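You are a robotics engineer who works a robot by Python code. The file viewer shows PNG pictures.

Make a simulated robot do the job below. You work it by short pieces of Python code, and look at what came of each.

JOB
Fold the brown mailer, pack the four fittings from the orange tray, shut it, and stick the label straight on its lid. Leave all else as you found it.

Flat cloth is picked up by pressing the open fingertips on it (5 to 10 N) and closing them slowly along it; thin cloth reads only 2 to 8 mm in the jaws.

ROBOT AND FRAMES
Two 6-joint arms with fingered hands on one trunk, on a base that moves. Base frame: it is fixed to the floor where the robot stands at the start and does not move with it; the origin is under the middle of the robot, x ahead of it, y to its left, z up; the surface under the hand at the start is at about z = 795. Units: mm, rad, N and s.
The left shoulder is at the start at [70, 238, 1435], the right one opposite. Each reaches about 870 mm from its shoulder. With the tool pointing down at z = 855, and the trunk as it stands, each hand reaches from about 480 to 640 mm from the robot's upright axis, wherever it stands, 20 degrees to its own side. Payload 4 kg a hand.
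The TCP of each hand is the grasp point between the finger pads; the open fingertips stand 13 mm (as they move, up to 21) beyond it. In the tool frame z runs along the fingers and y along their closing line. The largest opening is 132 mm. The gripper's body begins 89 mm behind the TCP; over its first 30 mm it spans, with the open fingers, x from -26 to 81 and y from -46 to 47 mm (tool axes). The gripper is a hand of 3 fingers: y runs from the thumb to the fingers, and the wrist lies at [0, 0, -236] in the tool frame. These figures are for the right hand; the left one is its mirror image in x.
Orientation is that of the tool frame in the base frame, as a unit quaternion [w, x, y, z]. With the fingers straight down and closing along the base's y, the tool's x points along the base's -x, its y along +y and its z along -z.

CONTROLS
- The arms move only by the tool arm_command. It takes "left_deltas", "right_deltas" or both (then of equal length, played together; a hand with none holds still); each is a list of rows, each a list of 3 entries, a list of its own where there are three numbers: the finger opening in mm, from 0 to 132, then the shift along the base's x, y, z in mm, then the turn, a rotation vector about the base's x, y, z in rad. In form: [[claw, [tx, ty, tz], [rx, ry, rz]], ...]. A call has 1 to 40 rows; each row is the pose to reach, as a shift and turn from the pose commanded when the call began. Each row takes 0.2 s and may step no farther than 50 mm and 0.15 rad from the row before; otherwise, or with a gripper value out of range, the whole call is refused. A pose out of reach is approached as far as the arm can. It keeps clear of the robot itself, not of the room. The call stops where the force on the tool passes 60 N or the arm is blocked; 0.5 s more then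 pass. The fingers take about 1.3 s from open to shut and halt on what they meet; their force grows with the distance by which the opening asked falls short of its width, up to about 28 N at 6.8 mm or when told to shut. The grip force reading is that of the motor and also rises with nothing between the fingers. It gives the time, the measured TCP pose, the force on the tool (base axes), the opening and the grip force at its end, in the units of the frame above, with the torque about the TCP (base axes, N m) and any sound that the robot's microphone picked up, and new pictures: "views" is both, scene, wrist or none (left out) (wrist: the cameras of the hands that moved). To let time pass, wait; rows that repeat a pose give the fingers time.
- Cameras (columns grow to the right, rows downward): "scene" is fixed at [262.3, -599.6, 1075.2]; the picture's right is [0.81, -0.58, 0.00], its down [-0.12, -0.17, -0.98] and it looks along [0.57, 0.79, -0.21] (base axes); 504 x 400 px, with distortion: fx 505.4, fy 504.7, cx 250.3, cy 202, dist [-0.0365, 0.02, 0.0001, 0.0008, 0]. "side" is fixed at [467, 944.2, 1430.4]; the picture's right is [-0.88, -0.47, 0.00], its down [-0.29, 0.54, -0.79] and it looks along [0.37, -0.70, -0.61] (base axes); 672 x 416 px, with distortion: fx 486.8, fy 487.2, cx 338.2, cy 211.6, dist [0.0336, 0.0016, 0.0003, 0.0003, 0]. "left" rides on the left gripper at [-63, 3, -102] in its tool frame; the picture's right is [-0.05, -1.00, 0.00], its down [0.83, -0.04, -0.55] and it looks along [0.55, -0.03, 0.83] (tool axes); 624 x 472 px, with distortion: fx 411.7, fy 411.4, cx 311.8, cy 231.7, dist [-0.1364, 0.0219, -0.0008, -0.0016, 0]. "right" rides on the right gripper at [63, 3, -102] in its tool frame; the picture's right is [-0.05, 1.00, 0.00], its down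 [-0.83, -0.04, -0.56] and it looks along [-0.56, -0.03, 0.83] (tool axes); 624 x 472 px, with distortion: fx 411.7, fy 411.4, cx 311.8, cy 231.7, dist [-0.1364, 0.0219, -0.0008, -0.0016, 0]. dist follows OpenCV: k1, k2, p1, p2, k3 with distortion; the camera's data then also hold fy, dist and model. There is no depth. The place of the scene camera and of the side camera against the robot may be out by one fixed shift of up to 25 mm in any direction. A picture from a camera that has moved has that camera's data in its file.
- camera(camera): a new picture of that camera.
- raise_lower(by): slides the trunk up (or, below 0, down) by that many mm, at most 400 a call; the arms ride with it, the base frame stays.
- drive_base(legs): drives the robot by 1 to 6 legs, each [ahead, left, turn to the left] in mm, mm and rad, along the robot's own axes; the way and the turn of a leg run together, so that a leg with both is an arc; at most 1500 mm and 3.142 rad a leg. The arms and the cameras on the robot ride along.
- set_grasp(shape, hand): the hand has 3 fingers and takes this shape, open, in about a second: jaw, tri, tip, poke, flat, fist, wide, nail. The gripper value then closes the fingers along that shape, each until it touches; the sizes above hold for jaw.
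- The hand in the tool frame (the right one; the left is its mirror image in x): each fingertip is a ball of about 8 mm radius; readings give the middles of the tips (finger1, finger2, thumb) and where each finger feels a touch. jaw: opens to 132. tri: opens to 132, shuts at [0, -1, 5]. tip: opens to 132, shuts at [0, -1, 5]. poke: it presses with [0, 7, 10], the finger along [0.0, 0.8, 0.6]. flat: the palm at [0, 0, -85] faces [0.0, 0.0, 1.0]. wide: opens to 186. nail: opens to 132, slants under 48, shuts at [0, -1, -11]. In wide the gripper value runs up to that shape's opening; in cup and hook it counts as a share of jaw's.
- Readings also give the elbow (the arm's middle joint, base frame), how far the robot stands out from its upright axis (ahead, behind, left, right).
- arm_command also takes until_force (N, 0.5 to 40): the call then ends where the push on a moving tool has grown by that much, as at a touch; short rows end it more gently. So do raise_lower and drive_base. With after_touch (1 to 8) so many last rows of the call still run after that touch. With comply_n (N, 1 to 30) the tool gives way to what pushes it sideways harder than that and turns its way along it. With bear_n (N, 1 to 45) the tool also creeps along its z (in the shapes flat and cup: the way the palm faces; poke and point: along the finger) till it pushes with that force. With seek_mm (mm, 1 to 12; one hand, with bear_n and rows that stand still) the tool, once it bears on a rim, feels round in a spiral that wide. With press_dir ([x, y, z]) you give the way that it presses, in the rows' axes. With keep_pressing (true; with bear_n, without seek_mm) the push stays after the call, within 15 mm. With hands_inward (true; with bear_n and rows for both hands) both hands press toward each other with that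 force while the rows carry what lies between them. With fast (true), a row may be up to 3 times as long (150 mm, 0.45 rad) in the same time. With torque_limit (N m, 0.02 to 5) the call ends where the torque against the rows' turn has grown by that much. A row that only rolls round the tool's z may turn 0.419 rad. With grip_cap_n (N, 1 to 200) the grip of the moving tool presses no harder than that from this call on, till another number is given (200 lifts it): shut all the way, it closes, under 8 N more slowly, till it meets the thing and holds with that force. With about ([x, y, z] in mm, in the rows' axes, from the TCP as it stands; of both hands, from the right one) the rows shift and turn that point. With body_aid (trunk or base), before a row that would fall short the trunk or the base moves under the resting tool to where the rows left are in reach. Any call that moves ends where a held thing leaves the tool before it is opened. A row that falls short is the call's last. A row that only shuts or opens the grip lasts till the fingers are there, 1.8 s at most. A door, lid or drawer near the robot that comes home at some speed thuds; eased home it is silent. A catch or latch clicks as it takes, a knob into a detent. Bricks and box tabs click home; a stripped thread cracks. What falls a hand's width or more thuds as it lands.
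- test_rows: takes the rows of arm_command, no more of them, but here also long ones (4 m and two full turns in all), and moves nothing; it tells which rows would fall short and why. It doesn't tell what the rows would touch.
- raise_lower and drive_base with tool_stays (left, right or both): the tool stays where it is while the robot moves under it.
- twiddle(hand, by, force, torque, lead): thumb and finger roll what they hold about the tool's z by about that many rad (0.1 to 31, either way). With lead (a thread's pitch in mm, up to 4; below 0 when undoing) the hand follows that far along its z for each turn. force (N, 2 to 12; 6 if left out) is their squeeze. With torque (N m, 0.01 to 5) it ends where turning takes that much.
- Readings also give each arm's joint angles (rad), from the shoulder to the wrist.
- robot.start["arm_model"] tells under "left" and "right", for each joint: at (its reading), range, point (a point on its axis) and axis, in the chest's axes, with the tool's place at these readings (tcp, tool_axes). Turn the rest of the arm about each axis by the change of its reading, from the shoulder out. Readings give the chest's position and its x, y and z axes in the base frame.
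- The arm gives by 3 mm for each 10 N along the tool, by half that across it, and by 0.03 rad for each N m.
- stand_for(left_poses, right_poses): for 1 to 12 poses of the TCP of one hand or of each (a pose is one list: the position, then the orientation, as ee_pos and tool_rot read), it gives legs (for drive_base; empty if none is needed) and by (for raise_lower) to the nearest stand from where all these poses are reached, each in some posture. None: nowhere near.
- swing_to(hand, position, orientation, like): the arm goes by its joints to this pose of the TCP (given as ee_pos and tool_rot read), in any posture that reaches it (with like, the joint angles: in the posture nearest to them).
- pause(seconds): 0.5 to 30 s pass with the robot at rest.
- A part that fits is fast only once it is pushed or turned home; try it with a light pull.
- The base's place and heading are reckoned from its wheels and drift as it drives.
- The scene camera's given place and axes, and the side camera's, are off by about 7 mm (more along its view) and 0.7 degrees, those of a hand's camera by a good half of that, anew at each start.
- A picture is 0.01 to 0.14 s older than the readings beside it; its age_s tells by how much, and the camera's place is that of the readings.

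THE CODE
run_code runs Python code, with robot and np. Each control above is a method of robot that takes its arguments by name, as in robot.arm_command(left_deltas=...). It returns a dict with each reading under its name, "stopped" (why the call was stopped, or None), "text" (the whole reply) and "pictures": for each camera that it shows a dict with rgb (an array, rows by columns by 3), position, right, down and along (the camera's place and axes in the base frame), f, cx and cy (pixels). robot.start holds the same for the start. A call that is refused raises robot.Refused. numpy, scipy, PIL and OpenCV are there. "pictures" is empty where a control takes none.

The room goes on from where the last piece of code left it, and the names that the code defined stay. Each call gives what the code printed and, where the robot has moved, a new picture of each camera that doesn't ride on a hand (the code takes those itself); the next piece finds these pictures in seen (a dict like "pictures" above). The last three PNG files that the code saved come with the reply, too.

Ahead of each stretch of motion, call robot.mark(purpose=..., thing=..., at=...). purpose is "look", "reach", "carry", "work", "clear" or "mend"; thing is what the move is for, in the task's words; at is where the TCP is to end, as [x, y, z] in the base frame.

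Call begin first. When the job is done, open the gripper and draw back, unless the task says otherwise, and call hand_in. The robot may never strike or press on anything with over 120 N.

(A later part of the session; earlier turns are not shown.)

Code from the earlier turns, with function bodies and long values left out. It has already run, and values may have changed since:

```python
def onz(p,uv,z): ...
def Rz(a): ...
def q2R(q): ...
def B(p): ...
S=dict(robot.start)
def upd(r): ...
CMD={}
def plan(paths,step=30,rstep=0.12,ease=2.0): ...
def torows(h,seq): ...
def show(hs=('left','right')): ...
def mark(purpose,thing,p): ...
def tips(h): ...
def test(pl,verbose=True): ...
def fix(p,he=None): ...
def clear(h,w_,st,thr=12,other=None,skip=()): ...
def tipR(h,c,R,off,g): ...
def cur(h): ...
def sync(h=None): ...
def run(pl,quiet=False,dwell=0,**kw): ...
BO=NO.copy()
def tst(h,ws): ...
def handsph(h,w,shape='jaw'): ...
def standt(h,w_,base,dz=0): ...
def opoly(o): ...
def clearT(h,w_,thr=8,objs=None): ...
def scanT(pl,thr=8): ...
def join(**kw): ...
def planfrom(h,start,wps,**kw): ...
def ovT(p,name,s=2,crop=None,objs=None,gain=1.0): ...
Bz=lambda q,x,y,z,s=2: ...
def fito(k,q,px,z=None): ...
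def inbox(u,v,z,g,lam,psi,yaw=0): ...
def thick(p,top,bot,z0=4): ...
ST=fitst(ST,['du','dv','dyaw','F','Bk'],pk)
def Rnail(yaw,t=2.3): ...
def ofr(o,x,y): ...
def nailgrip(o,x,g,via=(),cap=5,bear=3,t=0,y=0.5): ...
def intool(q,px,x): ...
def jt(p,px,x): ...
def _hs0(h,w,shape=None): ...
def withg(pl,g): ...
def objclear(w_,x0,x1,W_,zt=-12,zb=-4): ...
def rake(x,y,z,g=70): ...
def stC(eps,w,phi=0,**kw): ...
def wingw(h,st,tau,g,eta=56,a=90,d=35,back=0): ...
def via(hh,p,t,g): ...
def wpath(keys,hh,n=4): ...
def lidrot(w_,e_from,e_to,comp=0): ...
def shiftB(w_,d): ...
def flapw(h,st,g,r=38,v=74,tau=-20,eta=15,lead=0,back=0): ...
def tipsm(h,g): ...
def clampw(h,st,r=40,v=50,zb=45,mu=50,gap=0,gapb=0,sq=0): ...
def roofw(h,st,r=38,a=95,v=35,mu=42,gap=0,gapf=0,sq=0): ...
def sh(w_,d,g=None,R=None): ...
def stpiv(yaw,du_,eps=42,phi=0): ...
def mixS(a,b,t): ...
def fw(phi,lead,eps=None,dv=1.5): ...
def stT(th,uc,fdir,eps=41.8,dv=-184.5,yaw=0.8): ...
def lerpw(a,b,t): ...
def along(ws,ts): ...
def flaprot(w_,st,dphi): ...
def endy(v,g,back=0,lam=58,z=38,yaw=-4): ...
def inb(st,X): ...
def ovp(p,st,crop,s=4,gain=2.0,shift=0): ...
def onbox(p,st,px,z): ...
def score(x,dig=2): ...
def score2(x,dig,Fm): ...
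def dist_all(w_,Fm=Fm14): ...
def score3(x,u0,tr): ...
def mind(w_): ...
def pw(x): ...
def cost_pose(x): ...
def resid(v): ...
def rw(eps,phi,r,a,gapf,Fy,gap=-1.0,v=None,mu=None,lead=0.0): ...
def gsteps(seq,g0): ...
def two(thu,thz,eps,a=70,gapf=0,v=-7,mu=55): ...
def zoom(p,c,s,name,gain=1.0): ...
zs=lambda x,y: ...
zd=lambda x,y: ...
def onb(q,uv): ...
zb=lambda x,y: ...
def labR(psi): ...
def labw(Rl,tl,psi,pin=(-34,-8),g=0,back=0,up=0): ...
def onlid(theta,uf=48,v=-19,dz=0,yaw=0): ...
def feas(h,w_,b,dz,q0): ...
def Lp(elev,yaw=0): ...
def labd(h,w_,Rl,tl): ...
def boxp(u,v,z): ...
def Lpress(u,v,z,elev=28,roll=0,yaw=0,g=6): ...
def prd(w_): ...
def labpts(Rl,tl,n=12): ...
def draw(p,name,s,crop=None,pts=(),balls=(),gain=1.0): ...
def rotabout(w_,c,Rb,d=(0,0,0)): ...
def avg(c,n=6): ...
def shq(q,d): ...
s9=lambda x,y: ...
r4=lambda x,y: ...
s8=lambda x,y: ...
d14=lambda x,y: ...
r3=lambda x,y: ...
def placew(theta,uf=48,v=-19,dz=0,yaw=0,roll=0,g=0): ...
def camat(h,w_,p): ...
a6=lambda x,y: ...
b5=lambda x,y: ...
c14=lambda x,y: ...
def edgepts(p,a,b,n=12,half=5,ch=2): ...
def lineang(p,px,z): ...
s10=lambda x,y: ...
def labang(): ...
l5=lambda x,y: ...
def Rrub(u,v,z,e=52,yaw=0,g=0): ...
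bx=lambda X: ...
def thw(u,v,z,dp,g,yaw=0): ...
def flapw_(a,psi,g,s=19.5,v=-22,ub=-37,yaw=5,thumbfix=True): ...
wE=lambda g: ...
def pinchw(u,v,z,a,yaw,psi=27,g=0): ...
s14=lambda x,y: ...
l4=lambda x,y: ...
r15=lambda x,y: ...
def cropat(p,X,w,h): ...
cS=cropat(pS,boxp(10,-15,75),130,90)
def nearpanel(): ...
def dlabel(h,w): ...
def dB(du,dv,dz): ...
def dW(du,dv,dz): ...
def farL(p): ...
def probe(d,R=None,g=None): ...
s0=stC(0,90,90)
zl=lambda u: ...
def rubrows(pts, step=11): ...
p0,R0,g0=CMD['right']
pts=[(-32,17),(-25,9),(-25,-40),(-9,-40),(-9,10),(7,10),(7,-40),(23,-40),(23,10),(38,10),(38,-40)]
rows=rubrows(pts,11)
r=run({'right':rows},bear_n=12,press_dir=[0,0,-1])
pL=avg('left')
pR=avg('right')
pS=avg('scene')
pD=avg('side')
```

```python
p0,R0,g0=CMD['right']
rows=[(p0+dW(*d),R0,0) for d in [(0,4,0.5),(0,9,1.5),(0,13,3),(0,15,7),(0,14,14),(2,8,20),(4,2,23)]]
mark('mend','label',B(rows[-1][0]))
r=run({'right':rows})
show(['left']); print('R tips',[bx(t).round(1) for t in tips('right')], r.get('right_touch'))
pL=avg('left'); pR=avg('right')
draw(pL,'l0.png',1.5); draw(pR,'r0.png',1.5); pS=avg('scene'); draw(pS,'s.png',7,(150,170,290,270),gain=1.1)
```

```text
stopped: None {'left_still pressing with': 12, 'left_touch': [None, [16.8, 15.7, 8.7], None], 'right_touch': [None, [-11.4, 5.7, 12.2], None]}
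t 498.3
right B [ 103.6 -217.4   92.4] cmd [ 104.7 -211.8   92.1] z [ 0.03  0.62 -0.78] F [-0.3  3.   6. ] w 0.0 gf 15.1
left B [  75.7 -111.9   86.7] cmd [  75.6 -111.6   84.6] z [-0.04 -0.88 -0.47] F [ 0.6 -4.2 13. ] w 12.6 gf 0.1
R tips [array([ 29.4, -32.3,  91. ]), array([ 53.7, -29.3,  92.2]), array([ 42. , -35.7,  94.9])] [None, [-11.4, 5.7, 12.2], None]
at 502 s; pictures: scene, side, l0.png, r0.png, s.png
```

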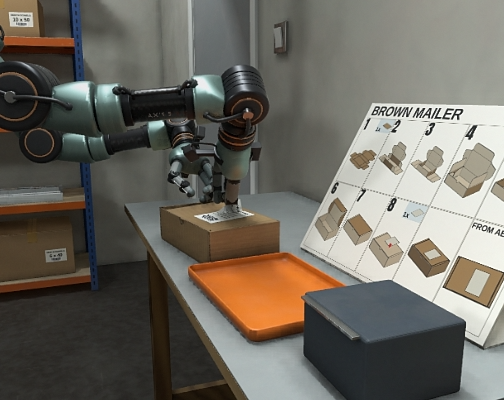

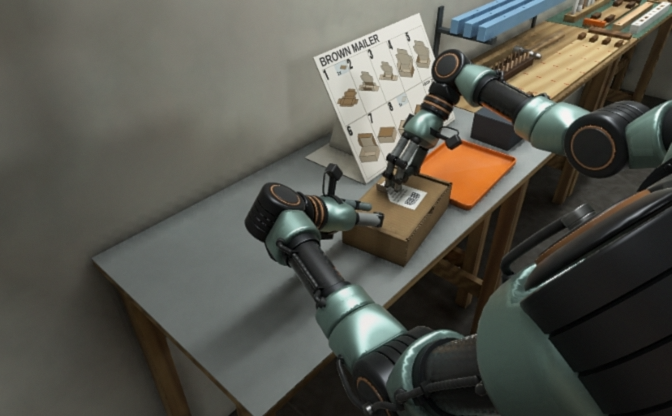

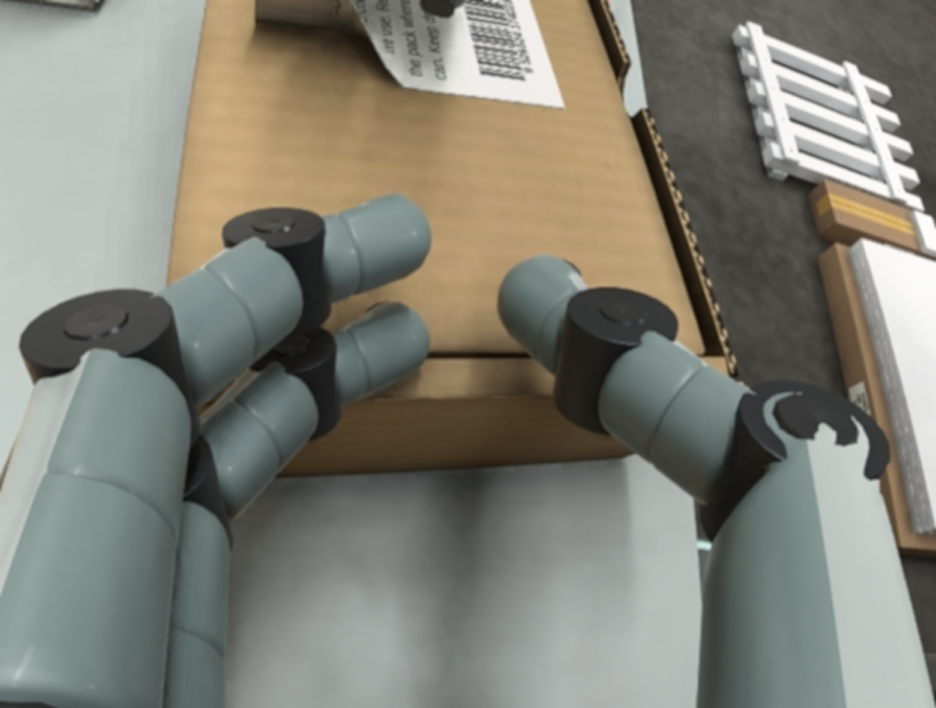

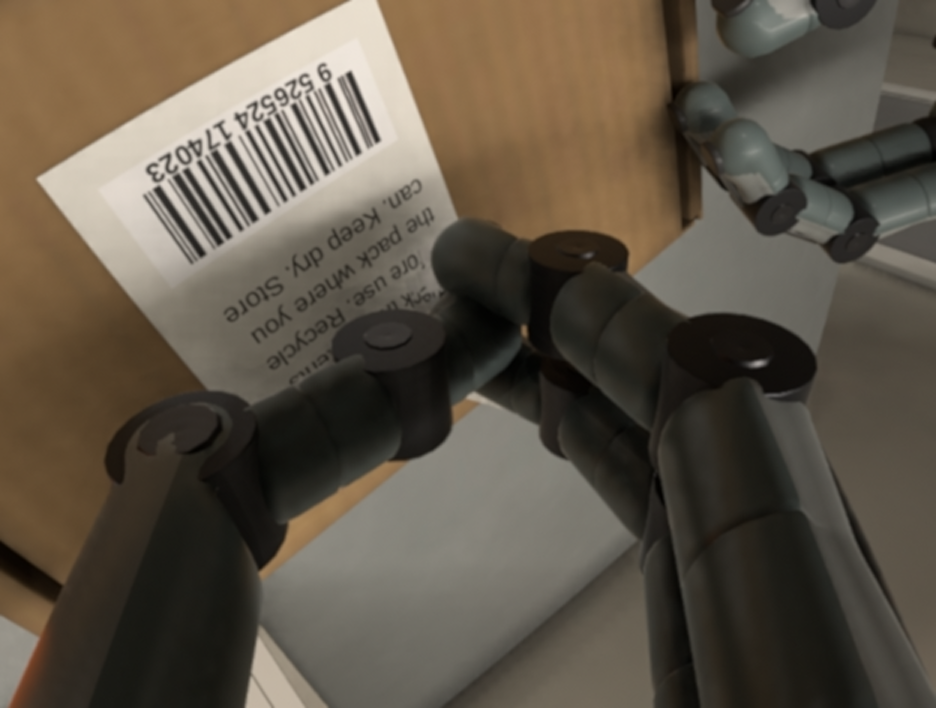

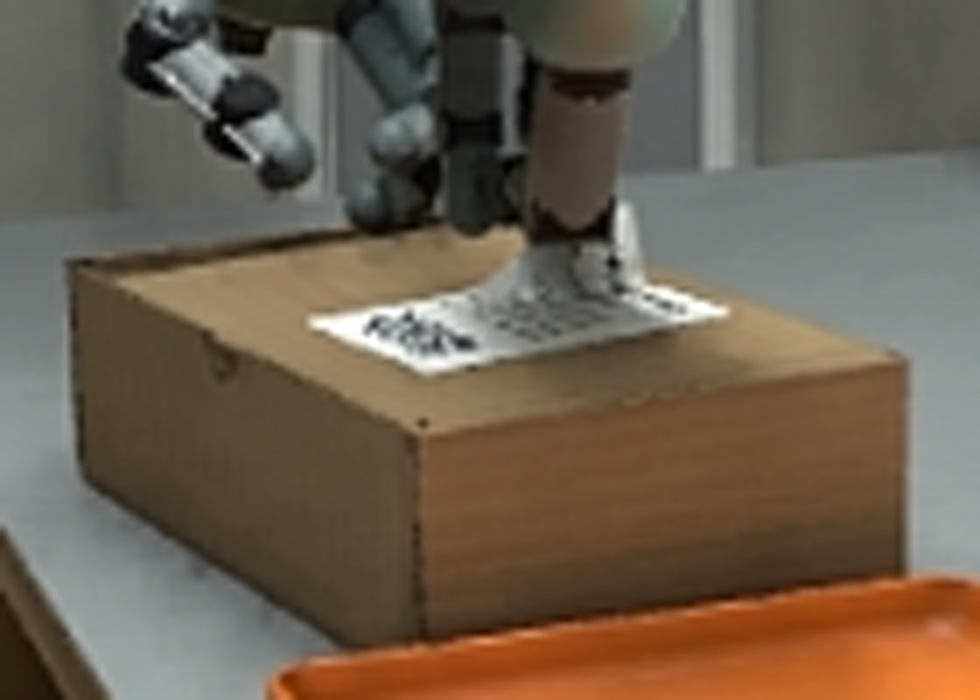

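```python
draw(pS,'s.png',18,(205,185,260,228),gain=1.5); pD=avg('side',10); draw(pD,'d.png',16,(370,160,430,212),gain=1.6); draw(pR,'r.png',6,(260,170,400,300),gain=2.2)
print(S['right_contact_force'],S['right_moment'],S['right_fingertips'])
Rr=q2R(S['right_tool_rot']); print('touch',bx(B(np.array(S['right_ee_pos'])+Rr@np.array(S['right_touch'][1]))).round(1))
print('cmd',bx(B(CMD['right'][0])).round(1),'meas',bx(B(np.array(S['right_ee_pos']))).round(1))
```

```text
[0.6, 2.9, 6.0] [0.13, -0.12, 0.07] [[12.5, 4.2, 4.9], [-11.8, 7.0, 5.9], [-0.1, 3.8, -0.2]]
touch [ 53.3 -26.5  86.5]
cmd [ 42.  -38.7  91.2] meas [ 41.9 -38.6  92.4]
at 505 s; pictures: s.png, d.png, r.png
```

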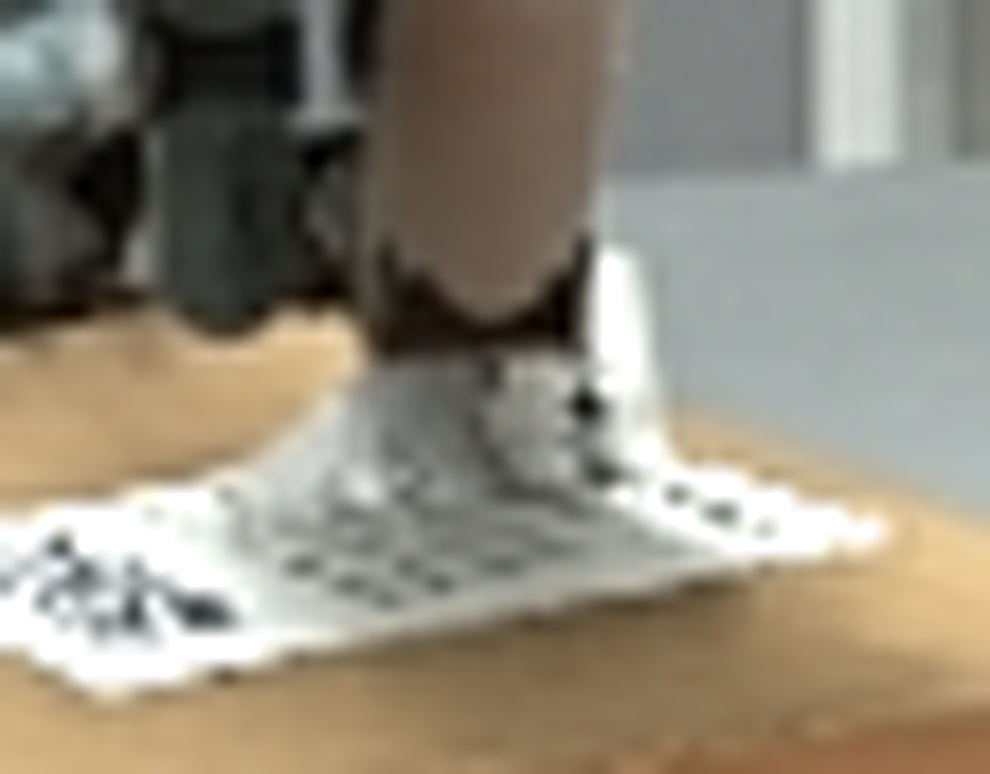

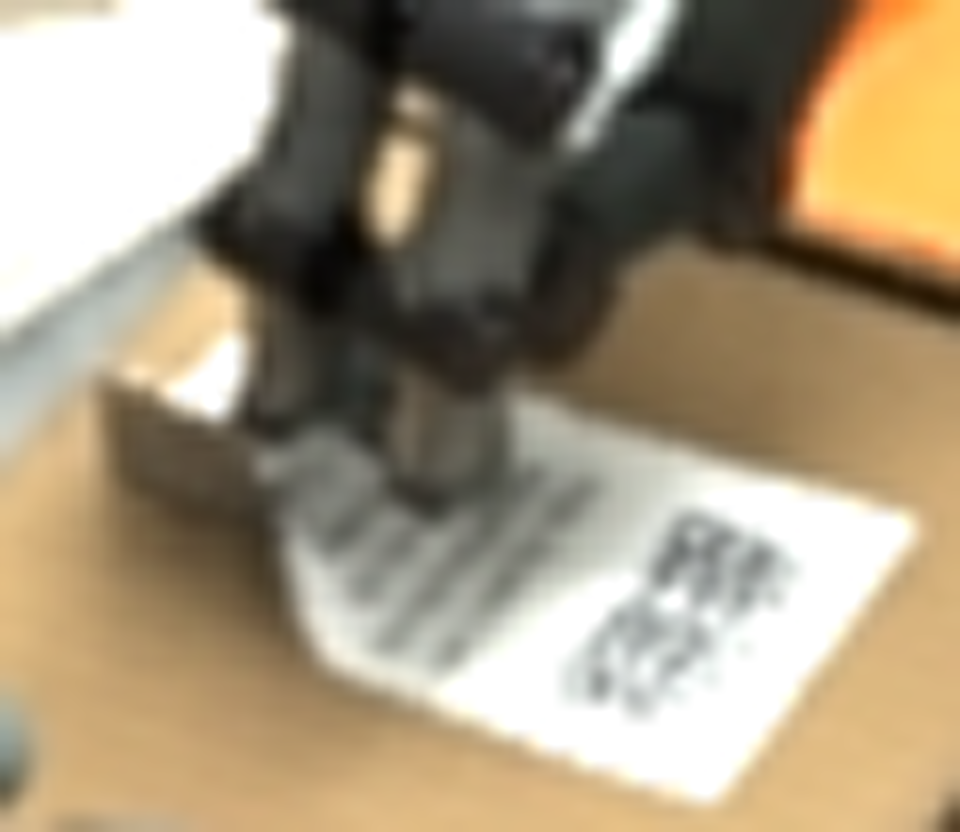

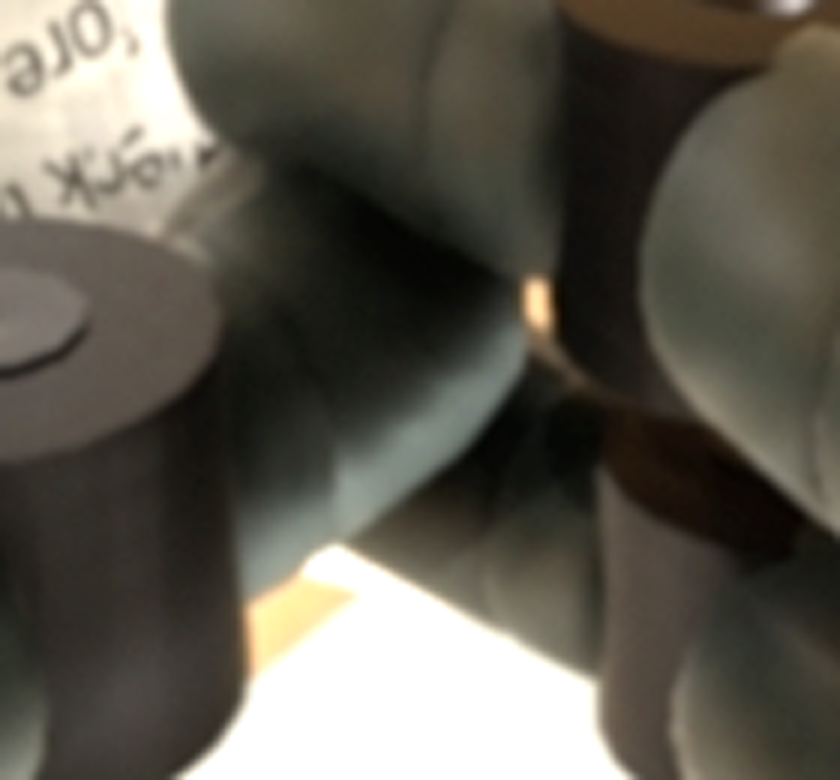

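```python
p0,R0,g0=CMD['right']
rows=[(p0+dW(*d),R0,0) for d in [(-0.2,1,3),(-0.4,2,6),(-0.6,2.5,9),(-0.7,3,11)]]
mark('mend','label',B(rows[-1][0]))
r=run({'right':rows})
show(['left']); print('R tips',[bx(t).round(1) for t in tips('right')], r.get('right_touch'))
pL=avg('left'); pR=avg('right')
draw(pL,'l0.png',1.5); draw(pR,'r0.png',1.5); pS=avg('scene'); draw(pS,'s.png',7,(150,170,290,270),gain=1.1)
```

```text
stopped: None {'left_still pressing with': 12, 'left_touch': [None, [16.5, 16.1, 8.2], None]}
t 506.7
right B [ 103.2 -216.6  100.1] cmd [ 103.1 -214.6  102.2] z [ 0.03  0.61 -0.79] F [0.4 0.5 0.8] w 0.0 gf 14.9
left B [  75.8 -113.4   88.1] cmd [  75.8 -113.2   86.1] z [-0.04 -0.88 -0.48] F [-0.3 -3.6 11.9] w 13.2 gf 0.1
R tips [array([ 29. , -31.5,  98.8]), array([ 53.5, -31.9,  98.3]), array([ 41.4, -34.8, 101.8])] None
at 510 s; pictures: scene, side, l0.png, r0.png, s.png
```

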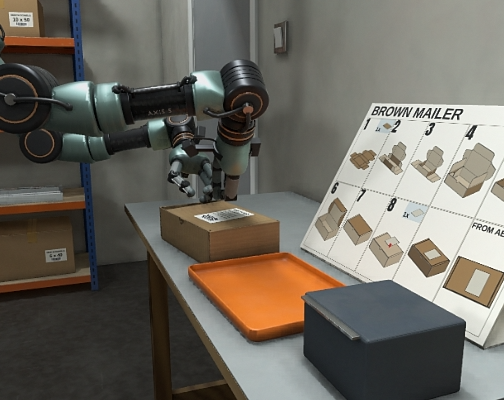

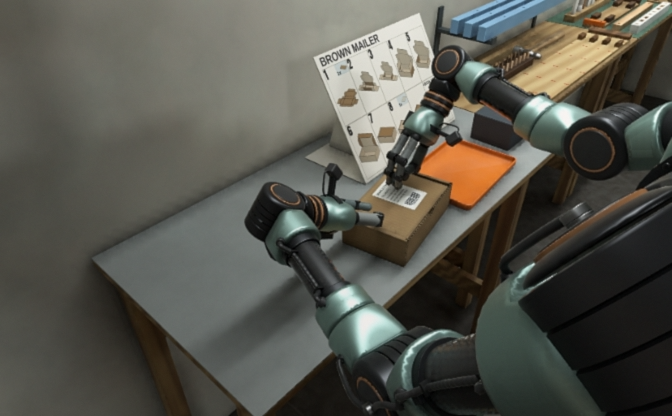

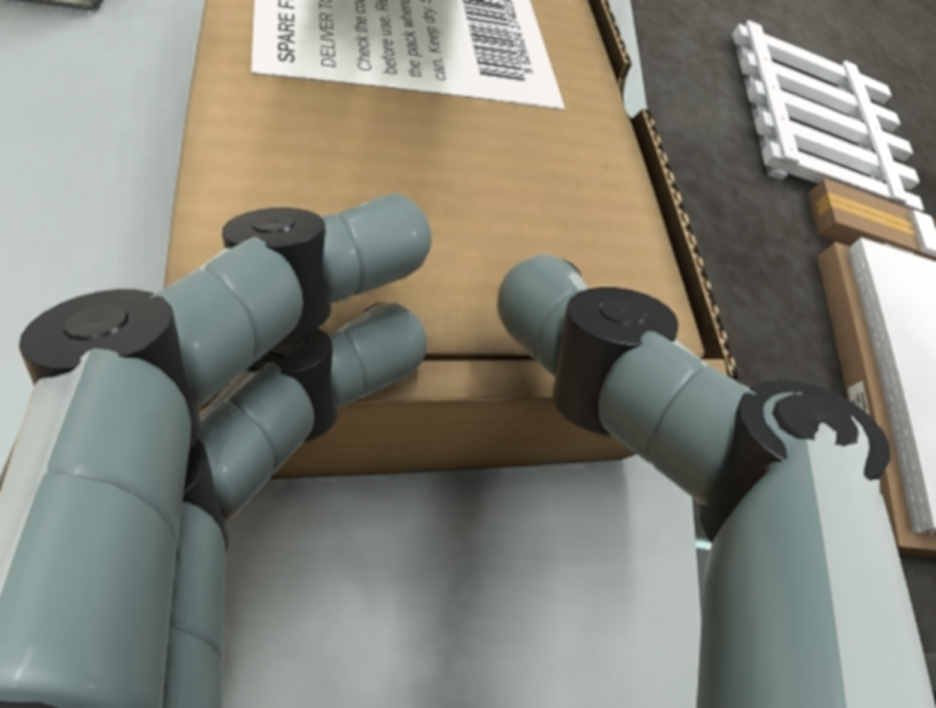

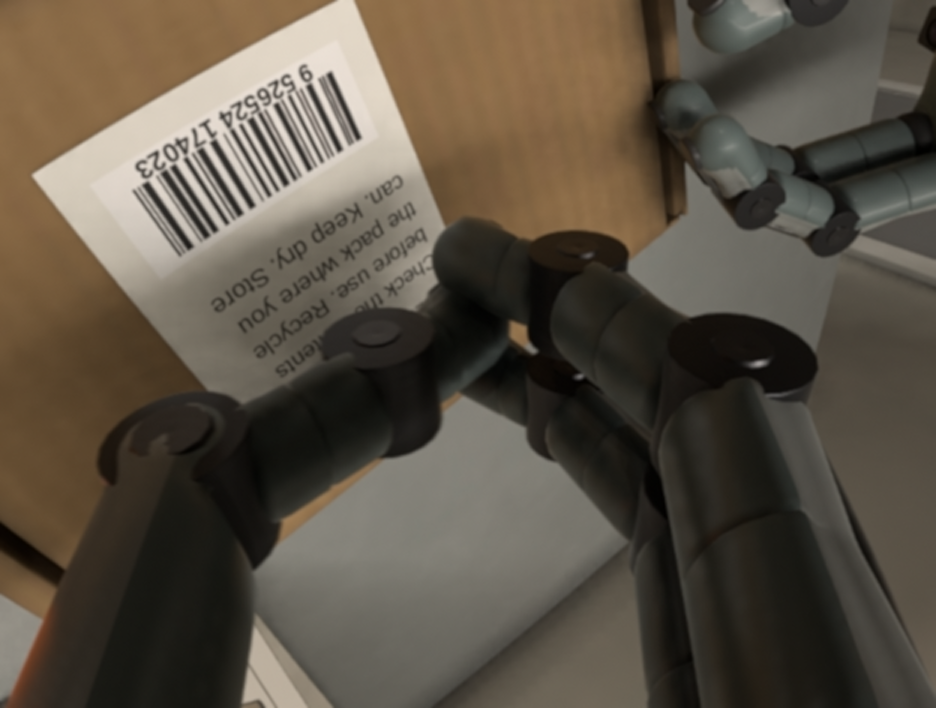

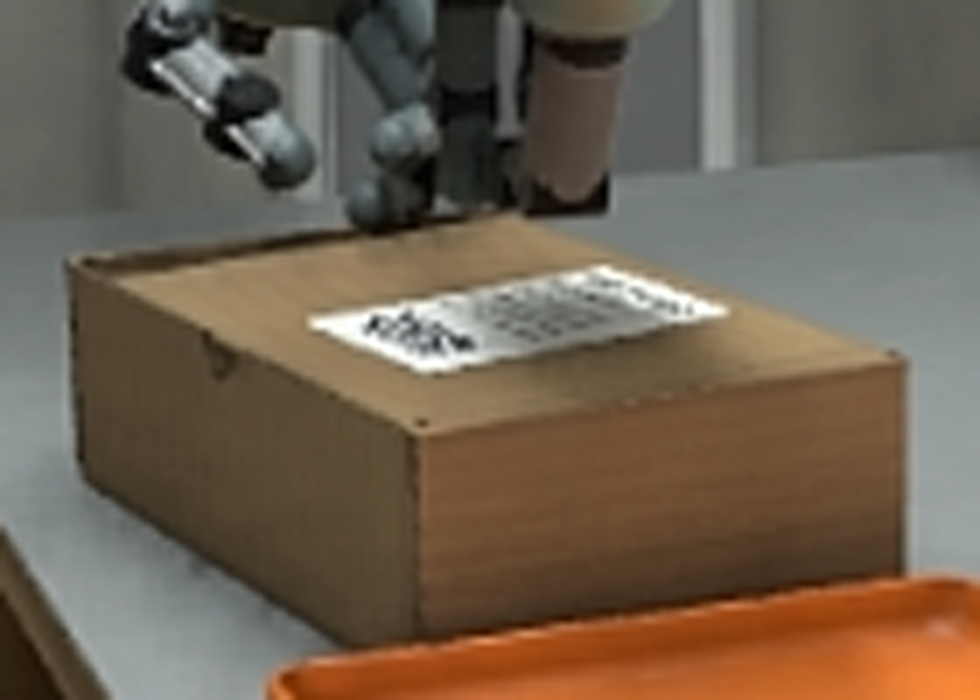

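```python
def line3(p,px,zf):
    q=fix(p); X=np.array([bx(B(onz(q,u,BO[2]+zf))) for u in px])[:,:2]; c=X.mean(0); d=np.linalg.svd(X-c)[2][0]; return c,d
eN=line3(pR,edgepts(pR,r15(50,166),r15(330,7),20,3),62.7)
eR=line3(pR,edgepts(pR,r15(42,187),r15(120,285),14,3),63.1)
eL=line3(pR,edgepts(pR,r15(358,15),r15(415,158),14,3),63.1)
def isect(a,b):
    t=np.linalg.solve(np.c_[a[1],-b[1]],b[0]-a[0]); return a[0]+t[0]*a[1]
NL=isect(eN,eL); NR=isect(eN,eR); print(NL.round(1),NR.round(1),np.linalg.norm(NL-NR).round(1))
for e in (eN,eL,eR): print(round((np.degrees(np.arctan2(e[1][1],e[1][0]))+45)%90-45,2))
print('L: hinge',lineang(pL,edgepts(pL,r15(205,10),r15(170,275),12,3),65))
print('L: near',lineang(pL,edgepts(pL,r15(531,8),r15(562,100),8,3),62.7),'far',lineang(pL,edgepts(pL,r15(255,6),r15(252,64),8,3),64.7))
print('L: NL',bx(B(onz(fix(pL),r15(564,108),BO[2]+62.7))).round(1),'FL',bx(B(onz(fix(pL),r15(251,72),BO[2]+64.7))).round(1))
ang=np.radians(17.3); eu=np.array([np.cos(ang),np.sin(ang)]); ev=np.array([-np.sin(ang),np.cos(ang)])
N0=(NL+NR)/2
tile={(i,j):N0+eu*(15.3+30.7*i)+ev*22.2*j for i in range(3) for j in(-1,0,1)}
for k,v in tile.items(): print(k,v.round(1))
print(tipsm('right',22))
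def Rdab(u,v,z,g=22,e=52,yaw=0):
    ce,se=np.cos(np.radians(e)),np.sin(np.radians(e)); zz=np.array([0,ce,-se]); yy=np.array([0,se,ce]); R=Rz(np.radians(ST['dyaw']+yaw))@np.array([np.cross(yy,zz),yy,zz]).T
    return tipR('right',boxp(u,v,z),R,tipsm('right',g)[2],g)
o,nm=handsph('right',22)
w=Rdab(0,0,73); X=np.array([bx(B(x)) for x in o[:,:3]@w[1].T+w[0]]); low=X[:,2]-o[:,3]
for i in np.argsort(low)[:8]: print(nm[i],X[i].round(1),o[i,3],round(low[i],1))
print(tst('right',[Rdab(*(tile[k]+[0,-3.5]),70) for k in [(2,1),(2,0),(2,-1),(1,-1),(1,0),(1,1),(0,1),(0,0),(0,-1)]]))
for k in [(2,1),(1,1),(0,1),(2,-1)]: print(k,clear('right',Rdab(*(tile[k]+[0,-3.5]),72),s0,thr=10,other=cur('left')))
```

```text
[-16.1 -34.1] [  3.4 -96.6] 65.5
17.31
18.09
17.01
L: hinge (array([84.9, 22.1]), np.float64(16.09), np.float64(0.1))
L: near (array([ -3.4, -56.5]), np.float64(17.33), np.float64(0.02)) far (array([ 82.2, -20.3]), np.float64(17.62), np.float64(0.03))
L: NL [-10.9 -31.7  62.7] FL [77.4 -5.3 64.7]
(0, -1) [ 14.8 -82. ]
(0, 0) [  8.2 -60.8]
(0, 1) [  1.6 -39.6]
(1, -1) [ 44.1 -72.9]
(1, 0) [ 37.5 -51.7]
(1, 1) [ 30.9 -30.5]
(2, -1) [ 73.4 -63.7]
(2, 0) [ 66.8 -42.5]
(2, 1) [ 60.2 -21.3]
[[ 12.          19.33333333   4.7       ]
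 [-12.          19.33333333   4.7       ]
 [  0.         -19.33333333   4.        ]]
th_0tip [ 0.  0. 73.] 9.0 64.0
th_0 [ 0.  -4.9 76.3] 8.375 67.9
th_0 [ 0.  -9.8 79.6] 8.75 70.8
th_0 [  0.  -14.8  82.9] 9.125 73.8
th_1 [  0.  -19.7  86.2] 10.5 75.7
th_1 [  0.  -27.4  88.6] 9.875 78.7
th_1 [  0.  -35.1  91. ] 10.25 80.8
th_1 [  0.  -42.8  93.4] 10.625 82.8
right hand would fall short: row 3 (row 3: the arm is stretched; short by 19.0 mm and 0.0 rad; another posture of the arm reaches the last pose; with body_aid the robot looks for a place from which the rows are in reach)
right 
(2, 1) {'Bk': (0, 'th_0tip'), 'lid': (-2, 'th_0tip')}
(1, 1) {'lid': (-2, 'th_0tip')}
(0, 1) {'lid': (-2, 'th_0tip')}
(2, -1) {'Bk': (1, 'th_0tip'), 'lid': (1, 'th_0tip')}
at 512 s; pictures: scene, side
```

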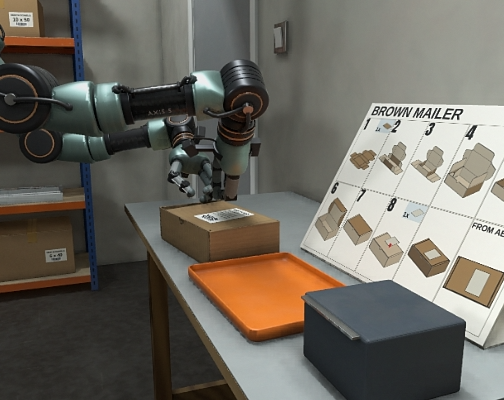

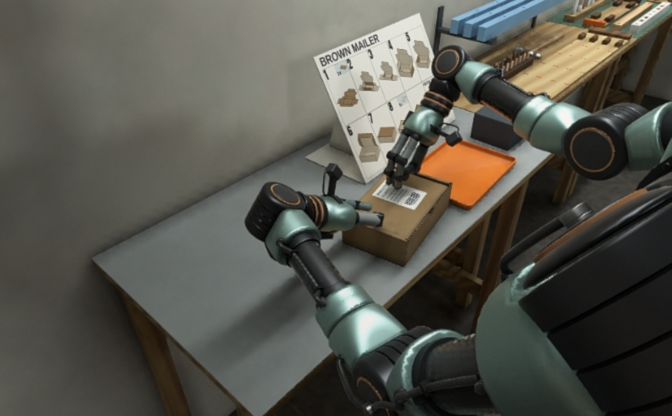

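```python
order=[(2,1),(2,0),(2,-1),(1,-1),(1,0),(1,1),(0,1),(0,0),(0,-1)]
def dabw(k,dz,yaw):
    d=np.array([-np.sin(np.radians(yaw)),np.cos(np.radians(yaw))])
    c=tile[k]+[1.5,1.5]-3.0*d
    return Rdab(c[0],c[1],zl(-24+30.7*k[0])+9+dz,yaw=yaw)
for yaw in (-12,-18,-25):
    print(yaw,str(tst('right',[dabw(k,-6,yaw) for k in order]))[:200])
print(S['right_joint angles'])
```

```text
-12 ok
-18 ok
-25 ok
[0.897, -0.023, 0.0, 0.803, 0.651, -1.761, -1.611]
at 515 s; pictures: scene, side
```

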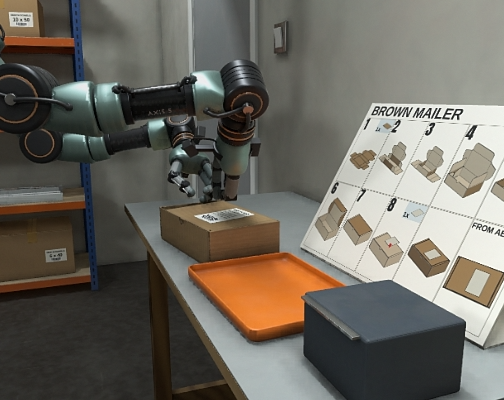

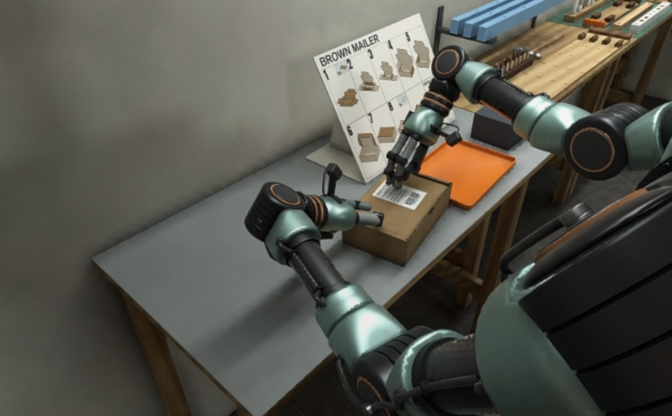

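```python
YW=-18
print([clear('right',dabw(k,2,YW),s0,thr=1,other=cur('left')) for k in order])
k=order[0]
pl=plan({'right':[dabw(k,14,YW),dabw(k,4,YW)]},step=12,rstep=0.09,ease=1.0)
pl['right']=list(pl['right'])+[dabw(k,-1,YW),dabw(k,-5,YW),dabw(k,-5,YW)]
print(len(pl['right']))
mark('work','label',B(pl['right'][-1][0]))
r=run(pl,grip_cap_n=200)
print('R tips',[bx(t).round(1) for t in tips('right')], r.get('right_touch'),r.get('right_mean force'))
pL=avg('left',3); pR=avg('right',3)
draw(pL,'l0.png',1.5); draw(pR,'r0.png',1.5); pS=avg('scene'); draw(pS,'s.png',7,(150,170,290,270),gain=1.1)
```

```text
[{}, {}, {}, {'lid': (0, 'th_0tip')}, {'lid': (0, 'th_0tip')}, {'lid': (0, 'th_0tip')}, {'lid': (-1, 'th_0tip')}, {'lid': (-1, 'th_0tip')}, {'lid': (-1, 'th_0tip')}]
9
stopped: None {'left_still pressing with': 12, 'left_touch': [None, [17.0, 16.0, 8.9], None], 'right_touch': [None, None, [-5.2, -18.1, 12.8]]}
t 517.3
right B [ 127.6 -192.8   87. ] cmd [ 127.7 -190.5   83.5] z [ 0.22  0.57 -0.79] F [-1.7 -1.7  5.8] w 21.8 gf 0.0
R tips [array([58.8,  8.5, 94.2]), array([80.5,  1.2, 95.4]), array([ 60.2, -24. ,  74.4])] [None, None, [-5.2, -18.1, 12.8]] None
at 517 s; pictures: scene, side, l0.png, r0.png, s.png
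```

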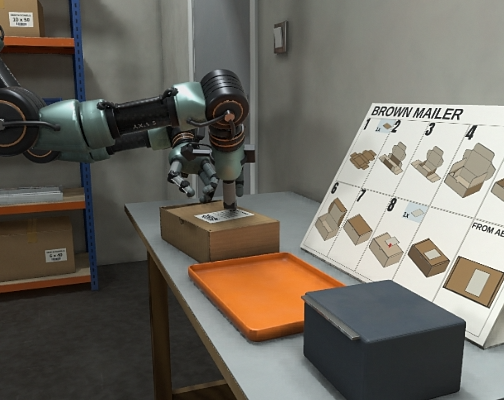

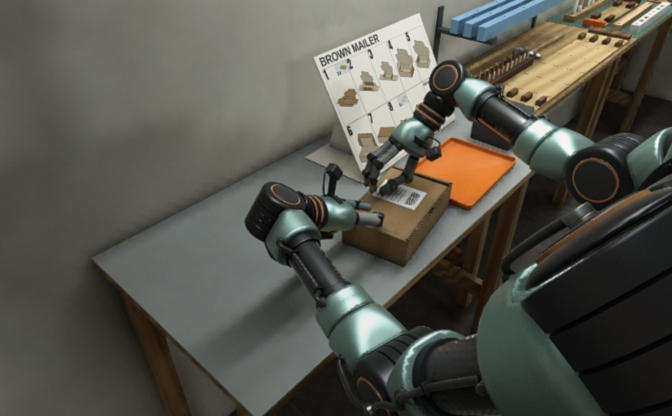

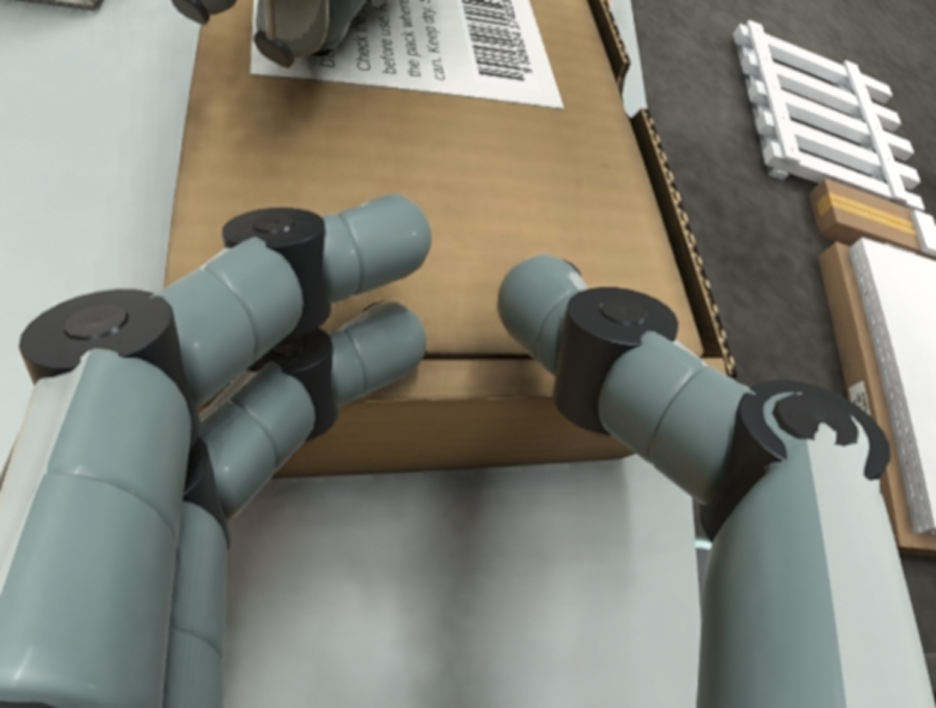

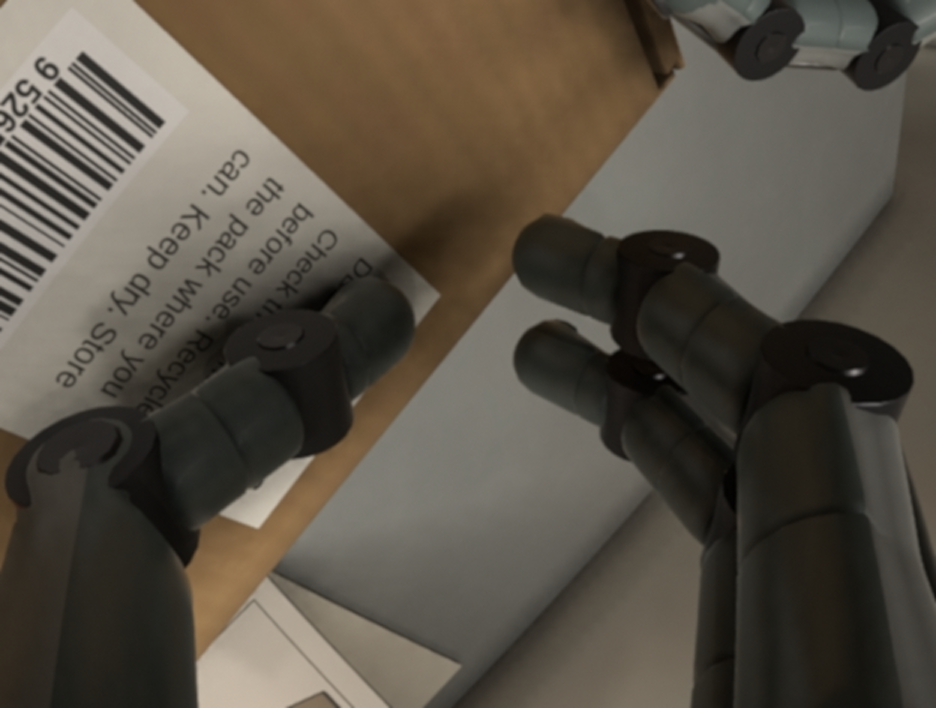

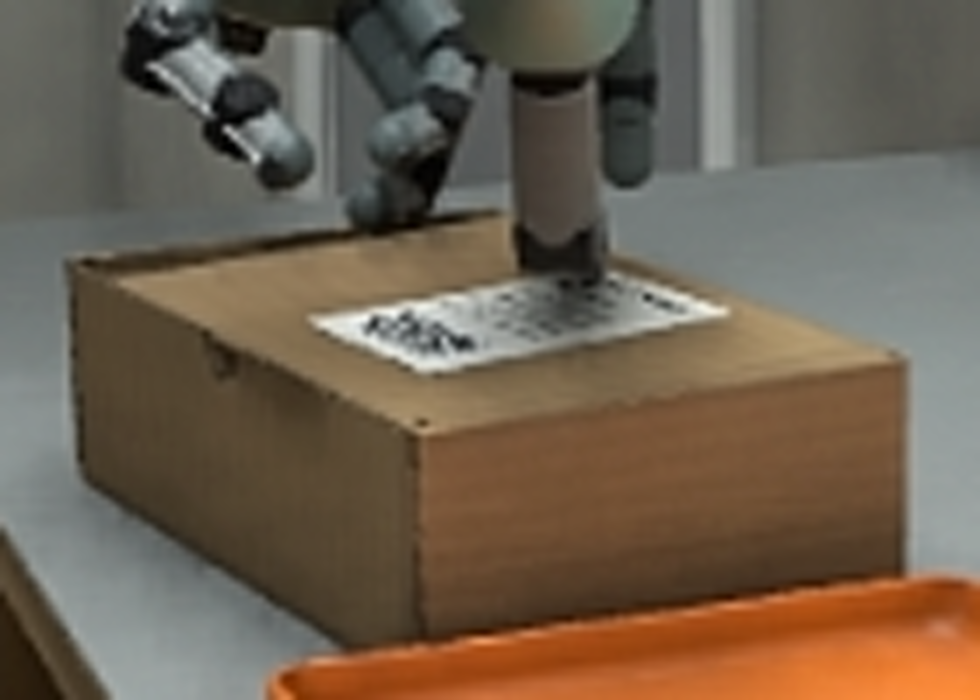

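```python
def labxy(X):
    d=np.array(X[:2])-N0-[1.5,1.5]; return np.array([d@eu,d@ev]).round(1)
def press_rows(rows,k):
    mark('work','label',B(rows[-1][0]))
    r=upd(robot.arm_command(right_deltas=torows('right',rows))); CMD['right']=list(rows[-1])
    f=np.array(r.get('right_mean force',r['right_contact_force'])); t=r.get('right_touch'); tp=None
    if t and t[2]: tp=labxy(bx(B(np.array(S['right_ee_pos'])+q2R(S['right_tool_rot'])@np.array(t[2]))))
    print(k,'F',f.round(1),'touch at',tp,'tile centre',(15.3+30.7*k[0],22.2*k[1]),'thumb z',bx(tips('right')[2])[2].round(1),r['stopped'],[x for x in r if 'reach' in x])
    if r['stopped'] or np.linalg.norm(f[:2])>9: raise Exception('check')
    return f[2]
sync()
dep=-10
fz=press_rows([dabw(order[0],dep,YW)]*3,order[0])
for kp,k in zip(order[:-1],order[1:]):
    dep=float(np.clip(dep-(14-fz)/2.5,-14,-7))
    a=dabw(kp,9,YW); b=dabw(k,9,YW); mid=((a[0]+b[0])/2,a[1],a[2])
    fz=press_rows([dabw(kp,6,YW),mid,dabw(k,5,YW),dabw(k,-4,YW)]+[dabw(k,dep,YW)]*3,k)
    if fz<9:
        dep-=3; fz=press_rows([dabw(k,dep,YW)]*3,k)
sync(); show(['left','right'])
pL=avg('left',3); pR=avg('right',3)
draw(pL,'l0.png',1.5); draw(pR,'r0.png',1.5); pS=avg('scene'); draw(pS,'s.png',7,(150,170,290,270),gain=1.1)
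```

```text
(2, 1) F [-4.5 -3.5 15.3] touch at [81.8 22.5] tile centre (76.7, 22.2) thumb z 74.3 None []
(2, 0) F [-6.4 -1.5 16.4] touch at [79.4 -1.1] tile centre (76.7, 0.0) thumb z 73.8 None []
(2, -1) F [-6.6 -0.3 15. ] touch at [ 81.9 -21.5] tile centre (76.7, -22.2) thumb z 74.0 None []
(1, -1) F [-2.9 -5.6 14.6] touch at [ 51.2 -23.4] tile centre (46.0, -22.2) thumb z 74.8 None []
(1, 0) F [-3.6 -4.  13.5] touch at [52.  -1.5] tile centre (46.0, 0.0) thumb z 72.9 None []
(1, 1) F [-3.3 -4.1 13. ] touch at [51.3 19.7] tile centre (46.0, 22.2) thumb z 73.5 None []
(0, 1) F [-2.9 -4.6 12.8] touch at [20.6 21. ] tile centre (15.3, 22.2) thumb z 71.5 None []
(0, 0) F [-4.9 -3.2 14.2] touch at [21.5  2.1] tile centre (15.3, 0.0) thumb z 69.9 None []
(0, -1) F [-5.5 -2.5 15.2] touch at [ 21.  -23.1] tile centre (15.3, -22.2) thumb z 71.8 None []
left B [  74.8 -111.3   87.1] cmd [  74.8 -111.5   85.2] z [-0.04 -0.88 -0.47] F [-0.1 -2.1 11.3] w 13.7 gf 0.1
right B [  79.4 -250.6   83.3] cmd [  80.7 -248.6   78.9] z [ 0.22  0.57 -0.79] F [-5.2 -3.8 16.6] w 22.0 gf 0.1
at 534 s; pictures: scene, side, l0.png, r0.png, s.png
```

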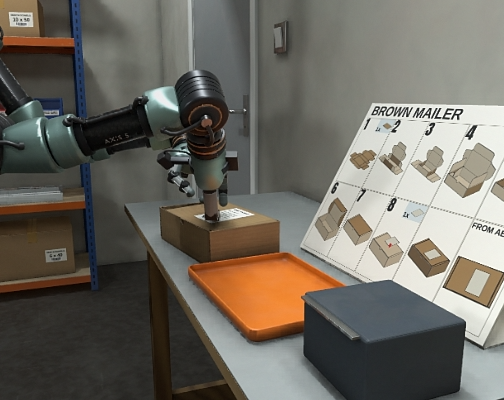

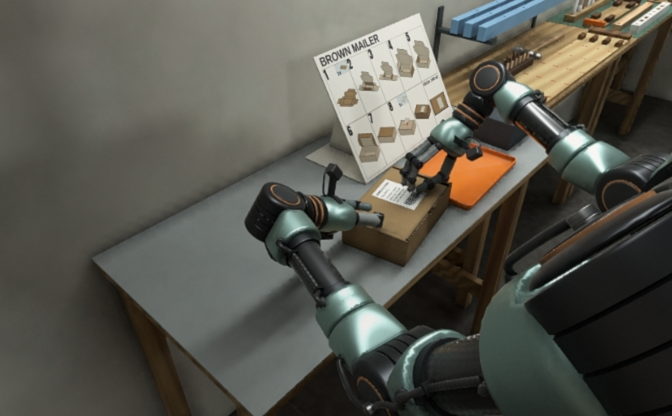

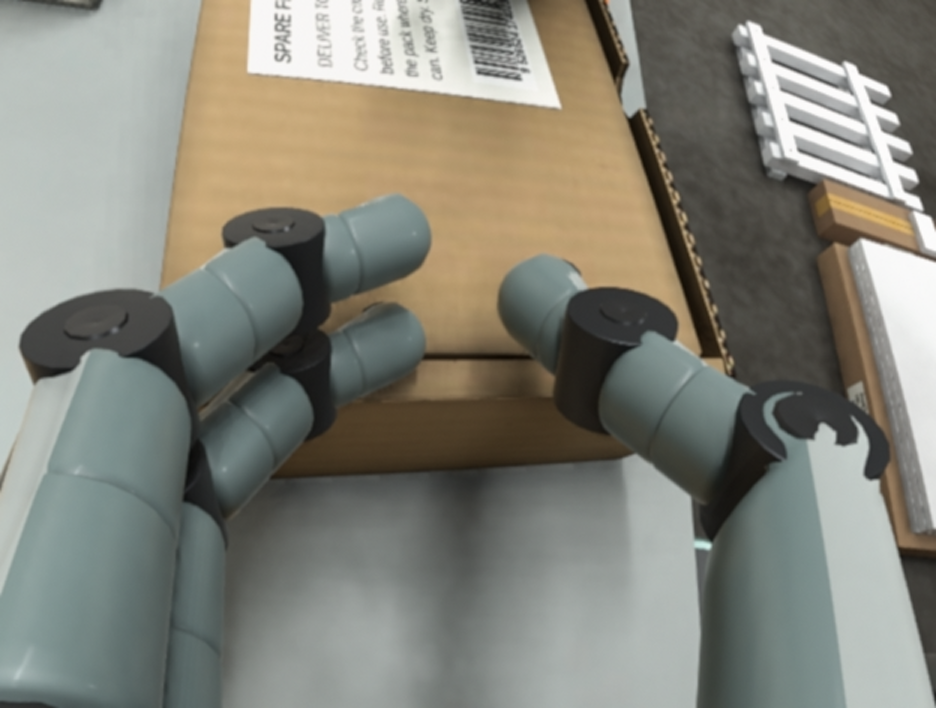

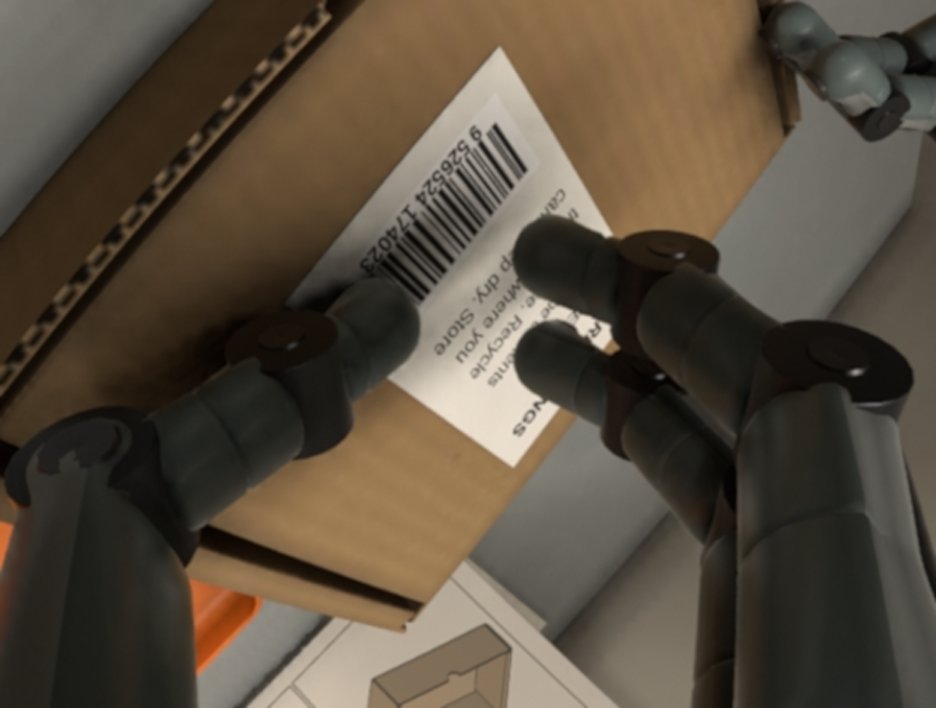

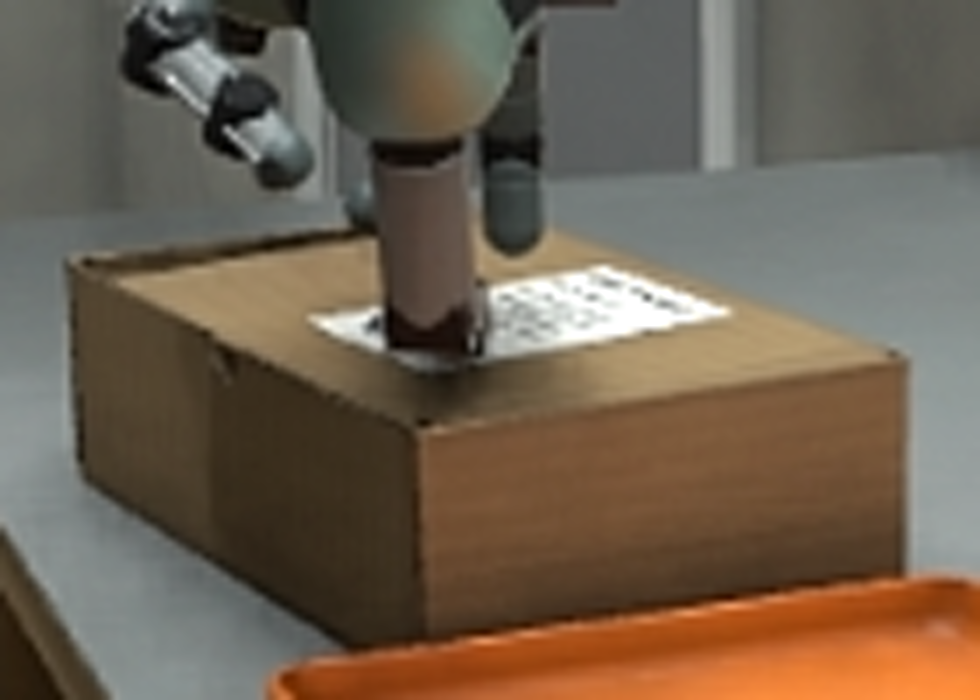

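```python
pr,Rr_,gr=CMD['right']; pl_,Rl_,gl=CMD['left']
pathR=[(pr+dW(0,0,18),Rr_,22),(pr+dW(-6,-12,55),Rr_,45),(pr+dW(-25,-50,135),Rr_,90)]
pathL=[(pl_+dW(0,0,14),Rl_,14),(pl_+dW(-2,12,50),Rl_,40),(pl_+dW(-12,55,125),Rl_,90)]
pl=plan({'left':pathL,'right':pathR},step=22,rstep=0.1,ease=2.0)
print(len(pl['left']),test(pl))
for a,b in zip(pl['left'],pl['right']): print(bx(B(a[0])).round(0),bx(B(b[0])).round(0),round(a[2]),round(b[2]),clear('left',a,s0,thr=6),clear('right',b,s0,thr=6,other=a))
```

```text
9 True
[ 8. 66. 90.] [ 20. -71.  84.] 14 22 {'lid': (1, 'f2_0tip')} {'lid': (-5, 'th_0tip'), 'wR': (3, 'th_0'), 'tR': (5, 'th_0'), 'iR': (5, 'th_0')}
[  8.  66. 105.] [ 20. -71. 100.] 18 24 {} {}
[  7.  73. 124.] [ 18. -77. 120.] 32 36 {} {}
[  6.  81. 142.] [ 14. -85. 139.] 44 48 {} {}
[  4.  89. 160.] [ 10. -93. 158.] 56 59 {} {}
[  2.  99. 177.] [   5. -101.  177.] 67 69 {} {}
[ -1. 109. 194.] [   1. -111.  196.] 79 80 {} {}
[ -3. 118. 206.] [  -3. -118.  209.] 87 87 {} {}
[ -4. 121. 210.] [  -4. -121.  214.] 90 90 {} {}
at 534 s; pictures: scene, side
```

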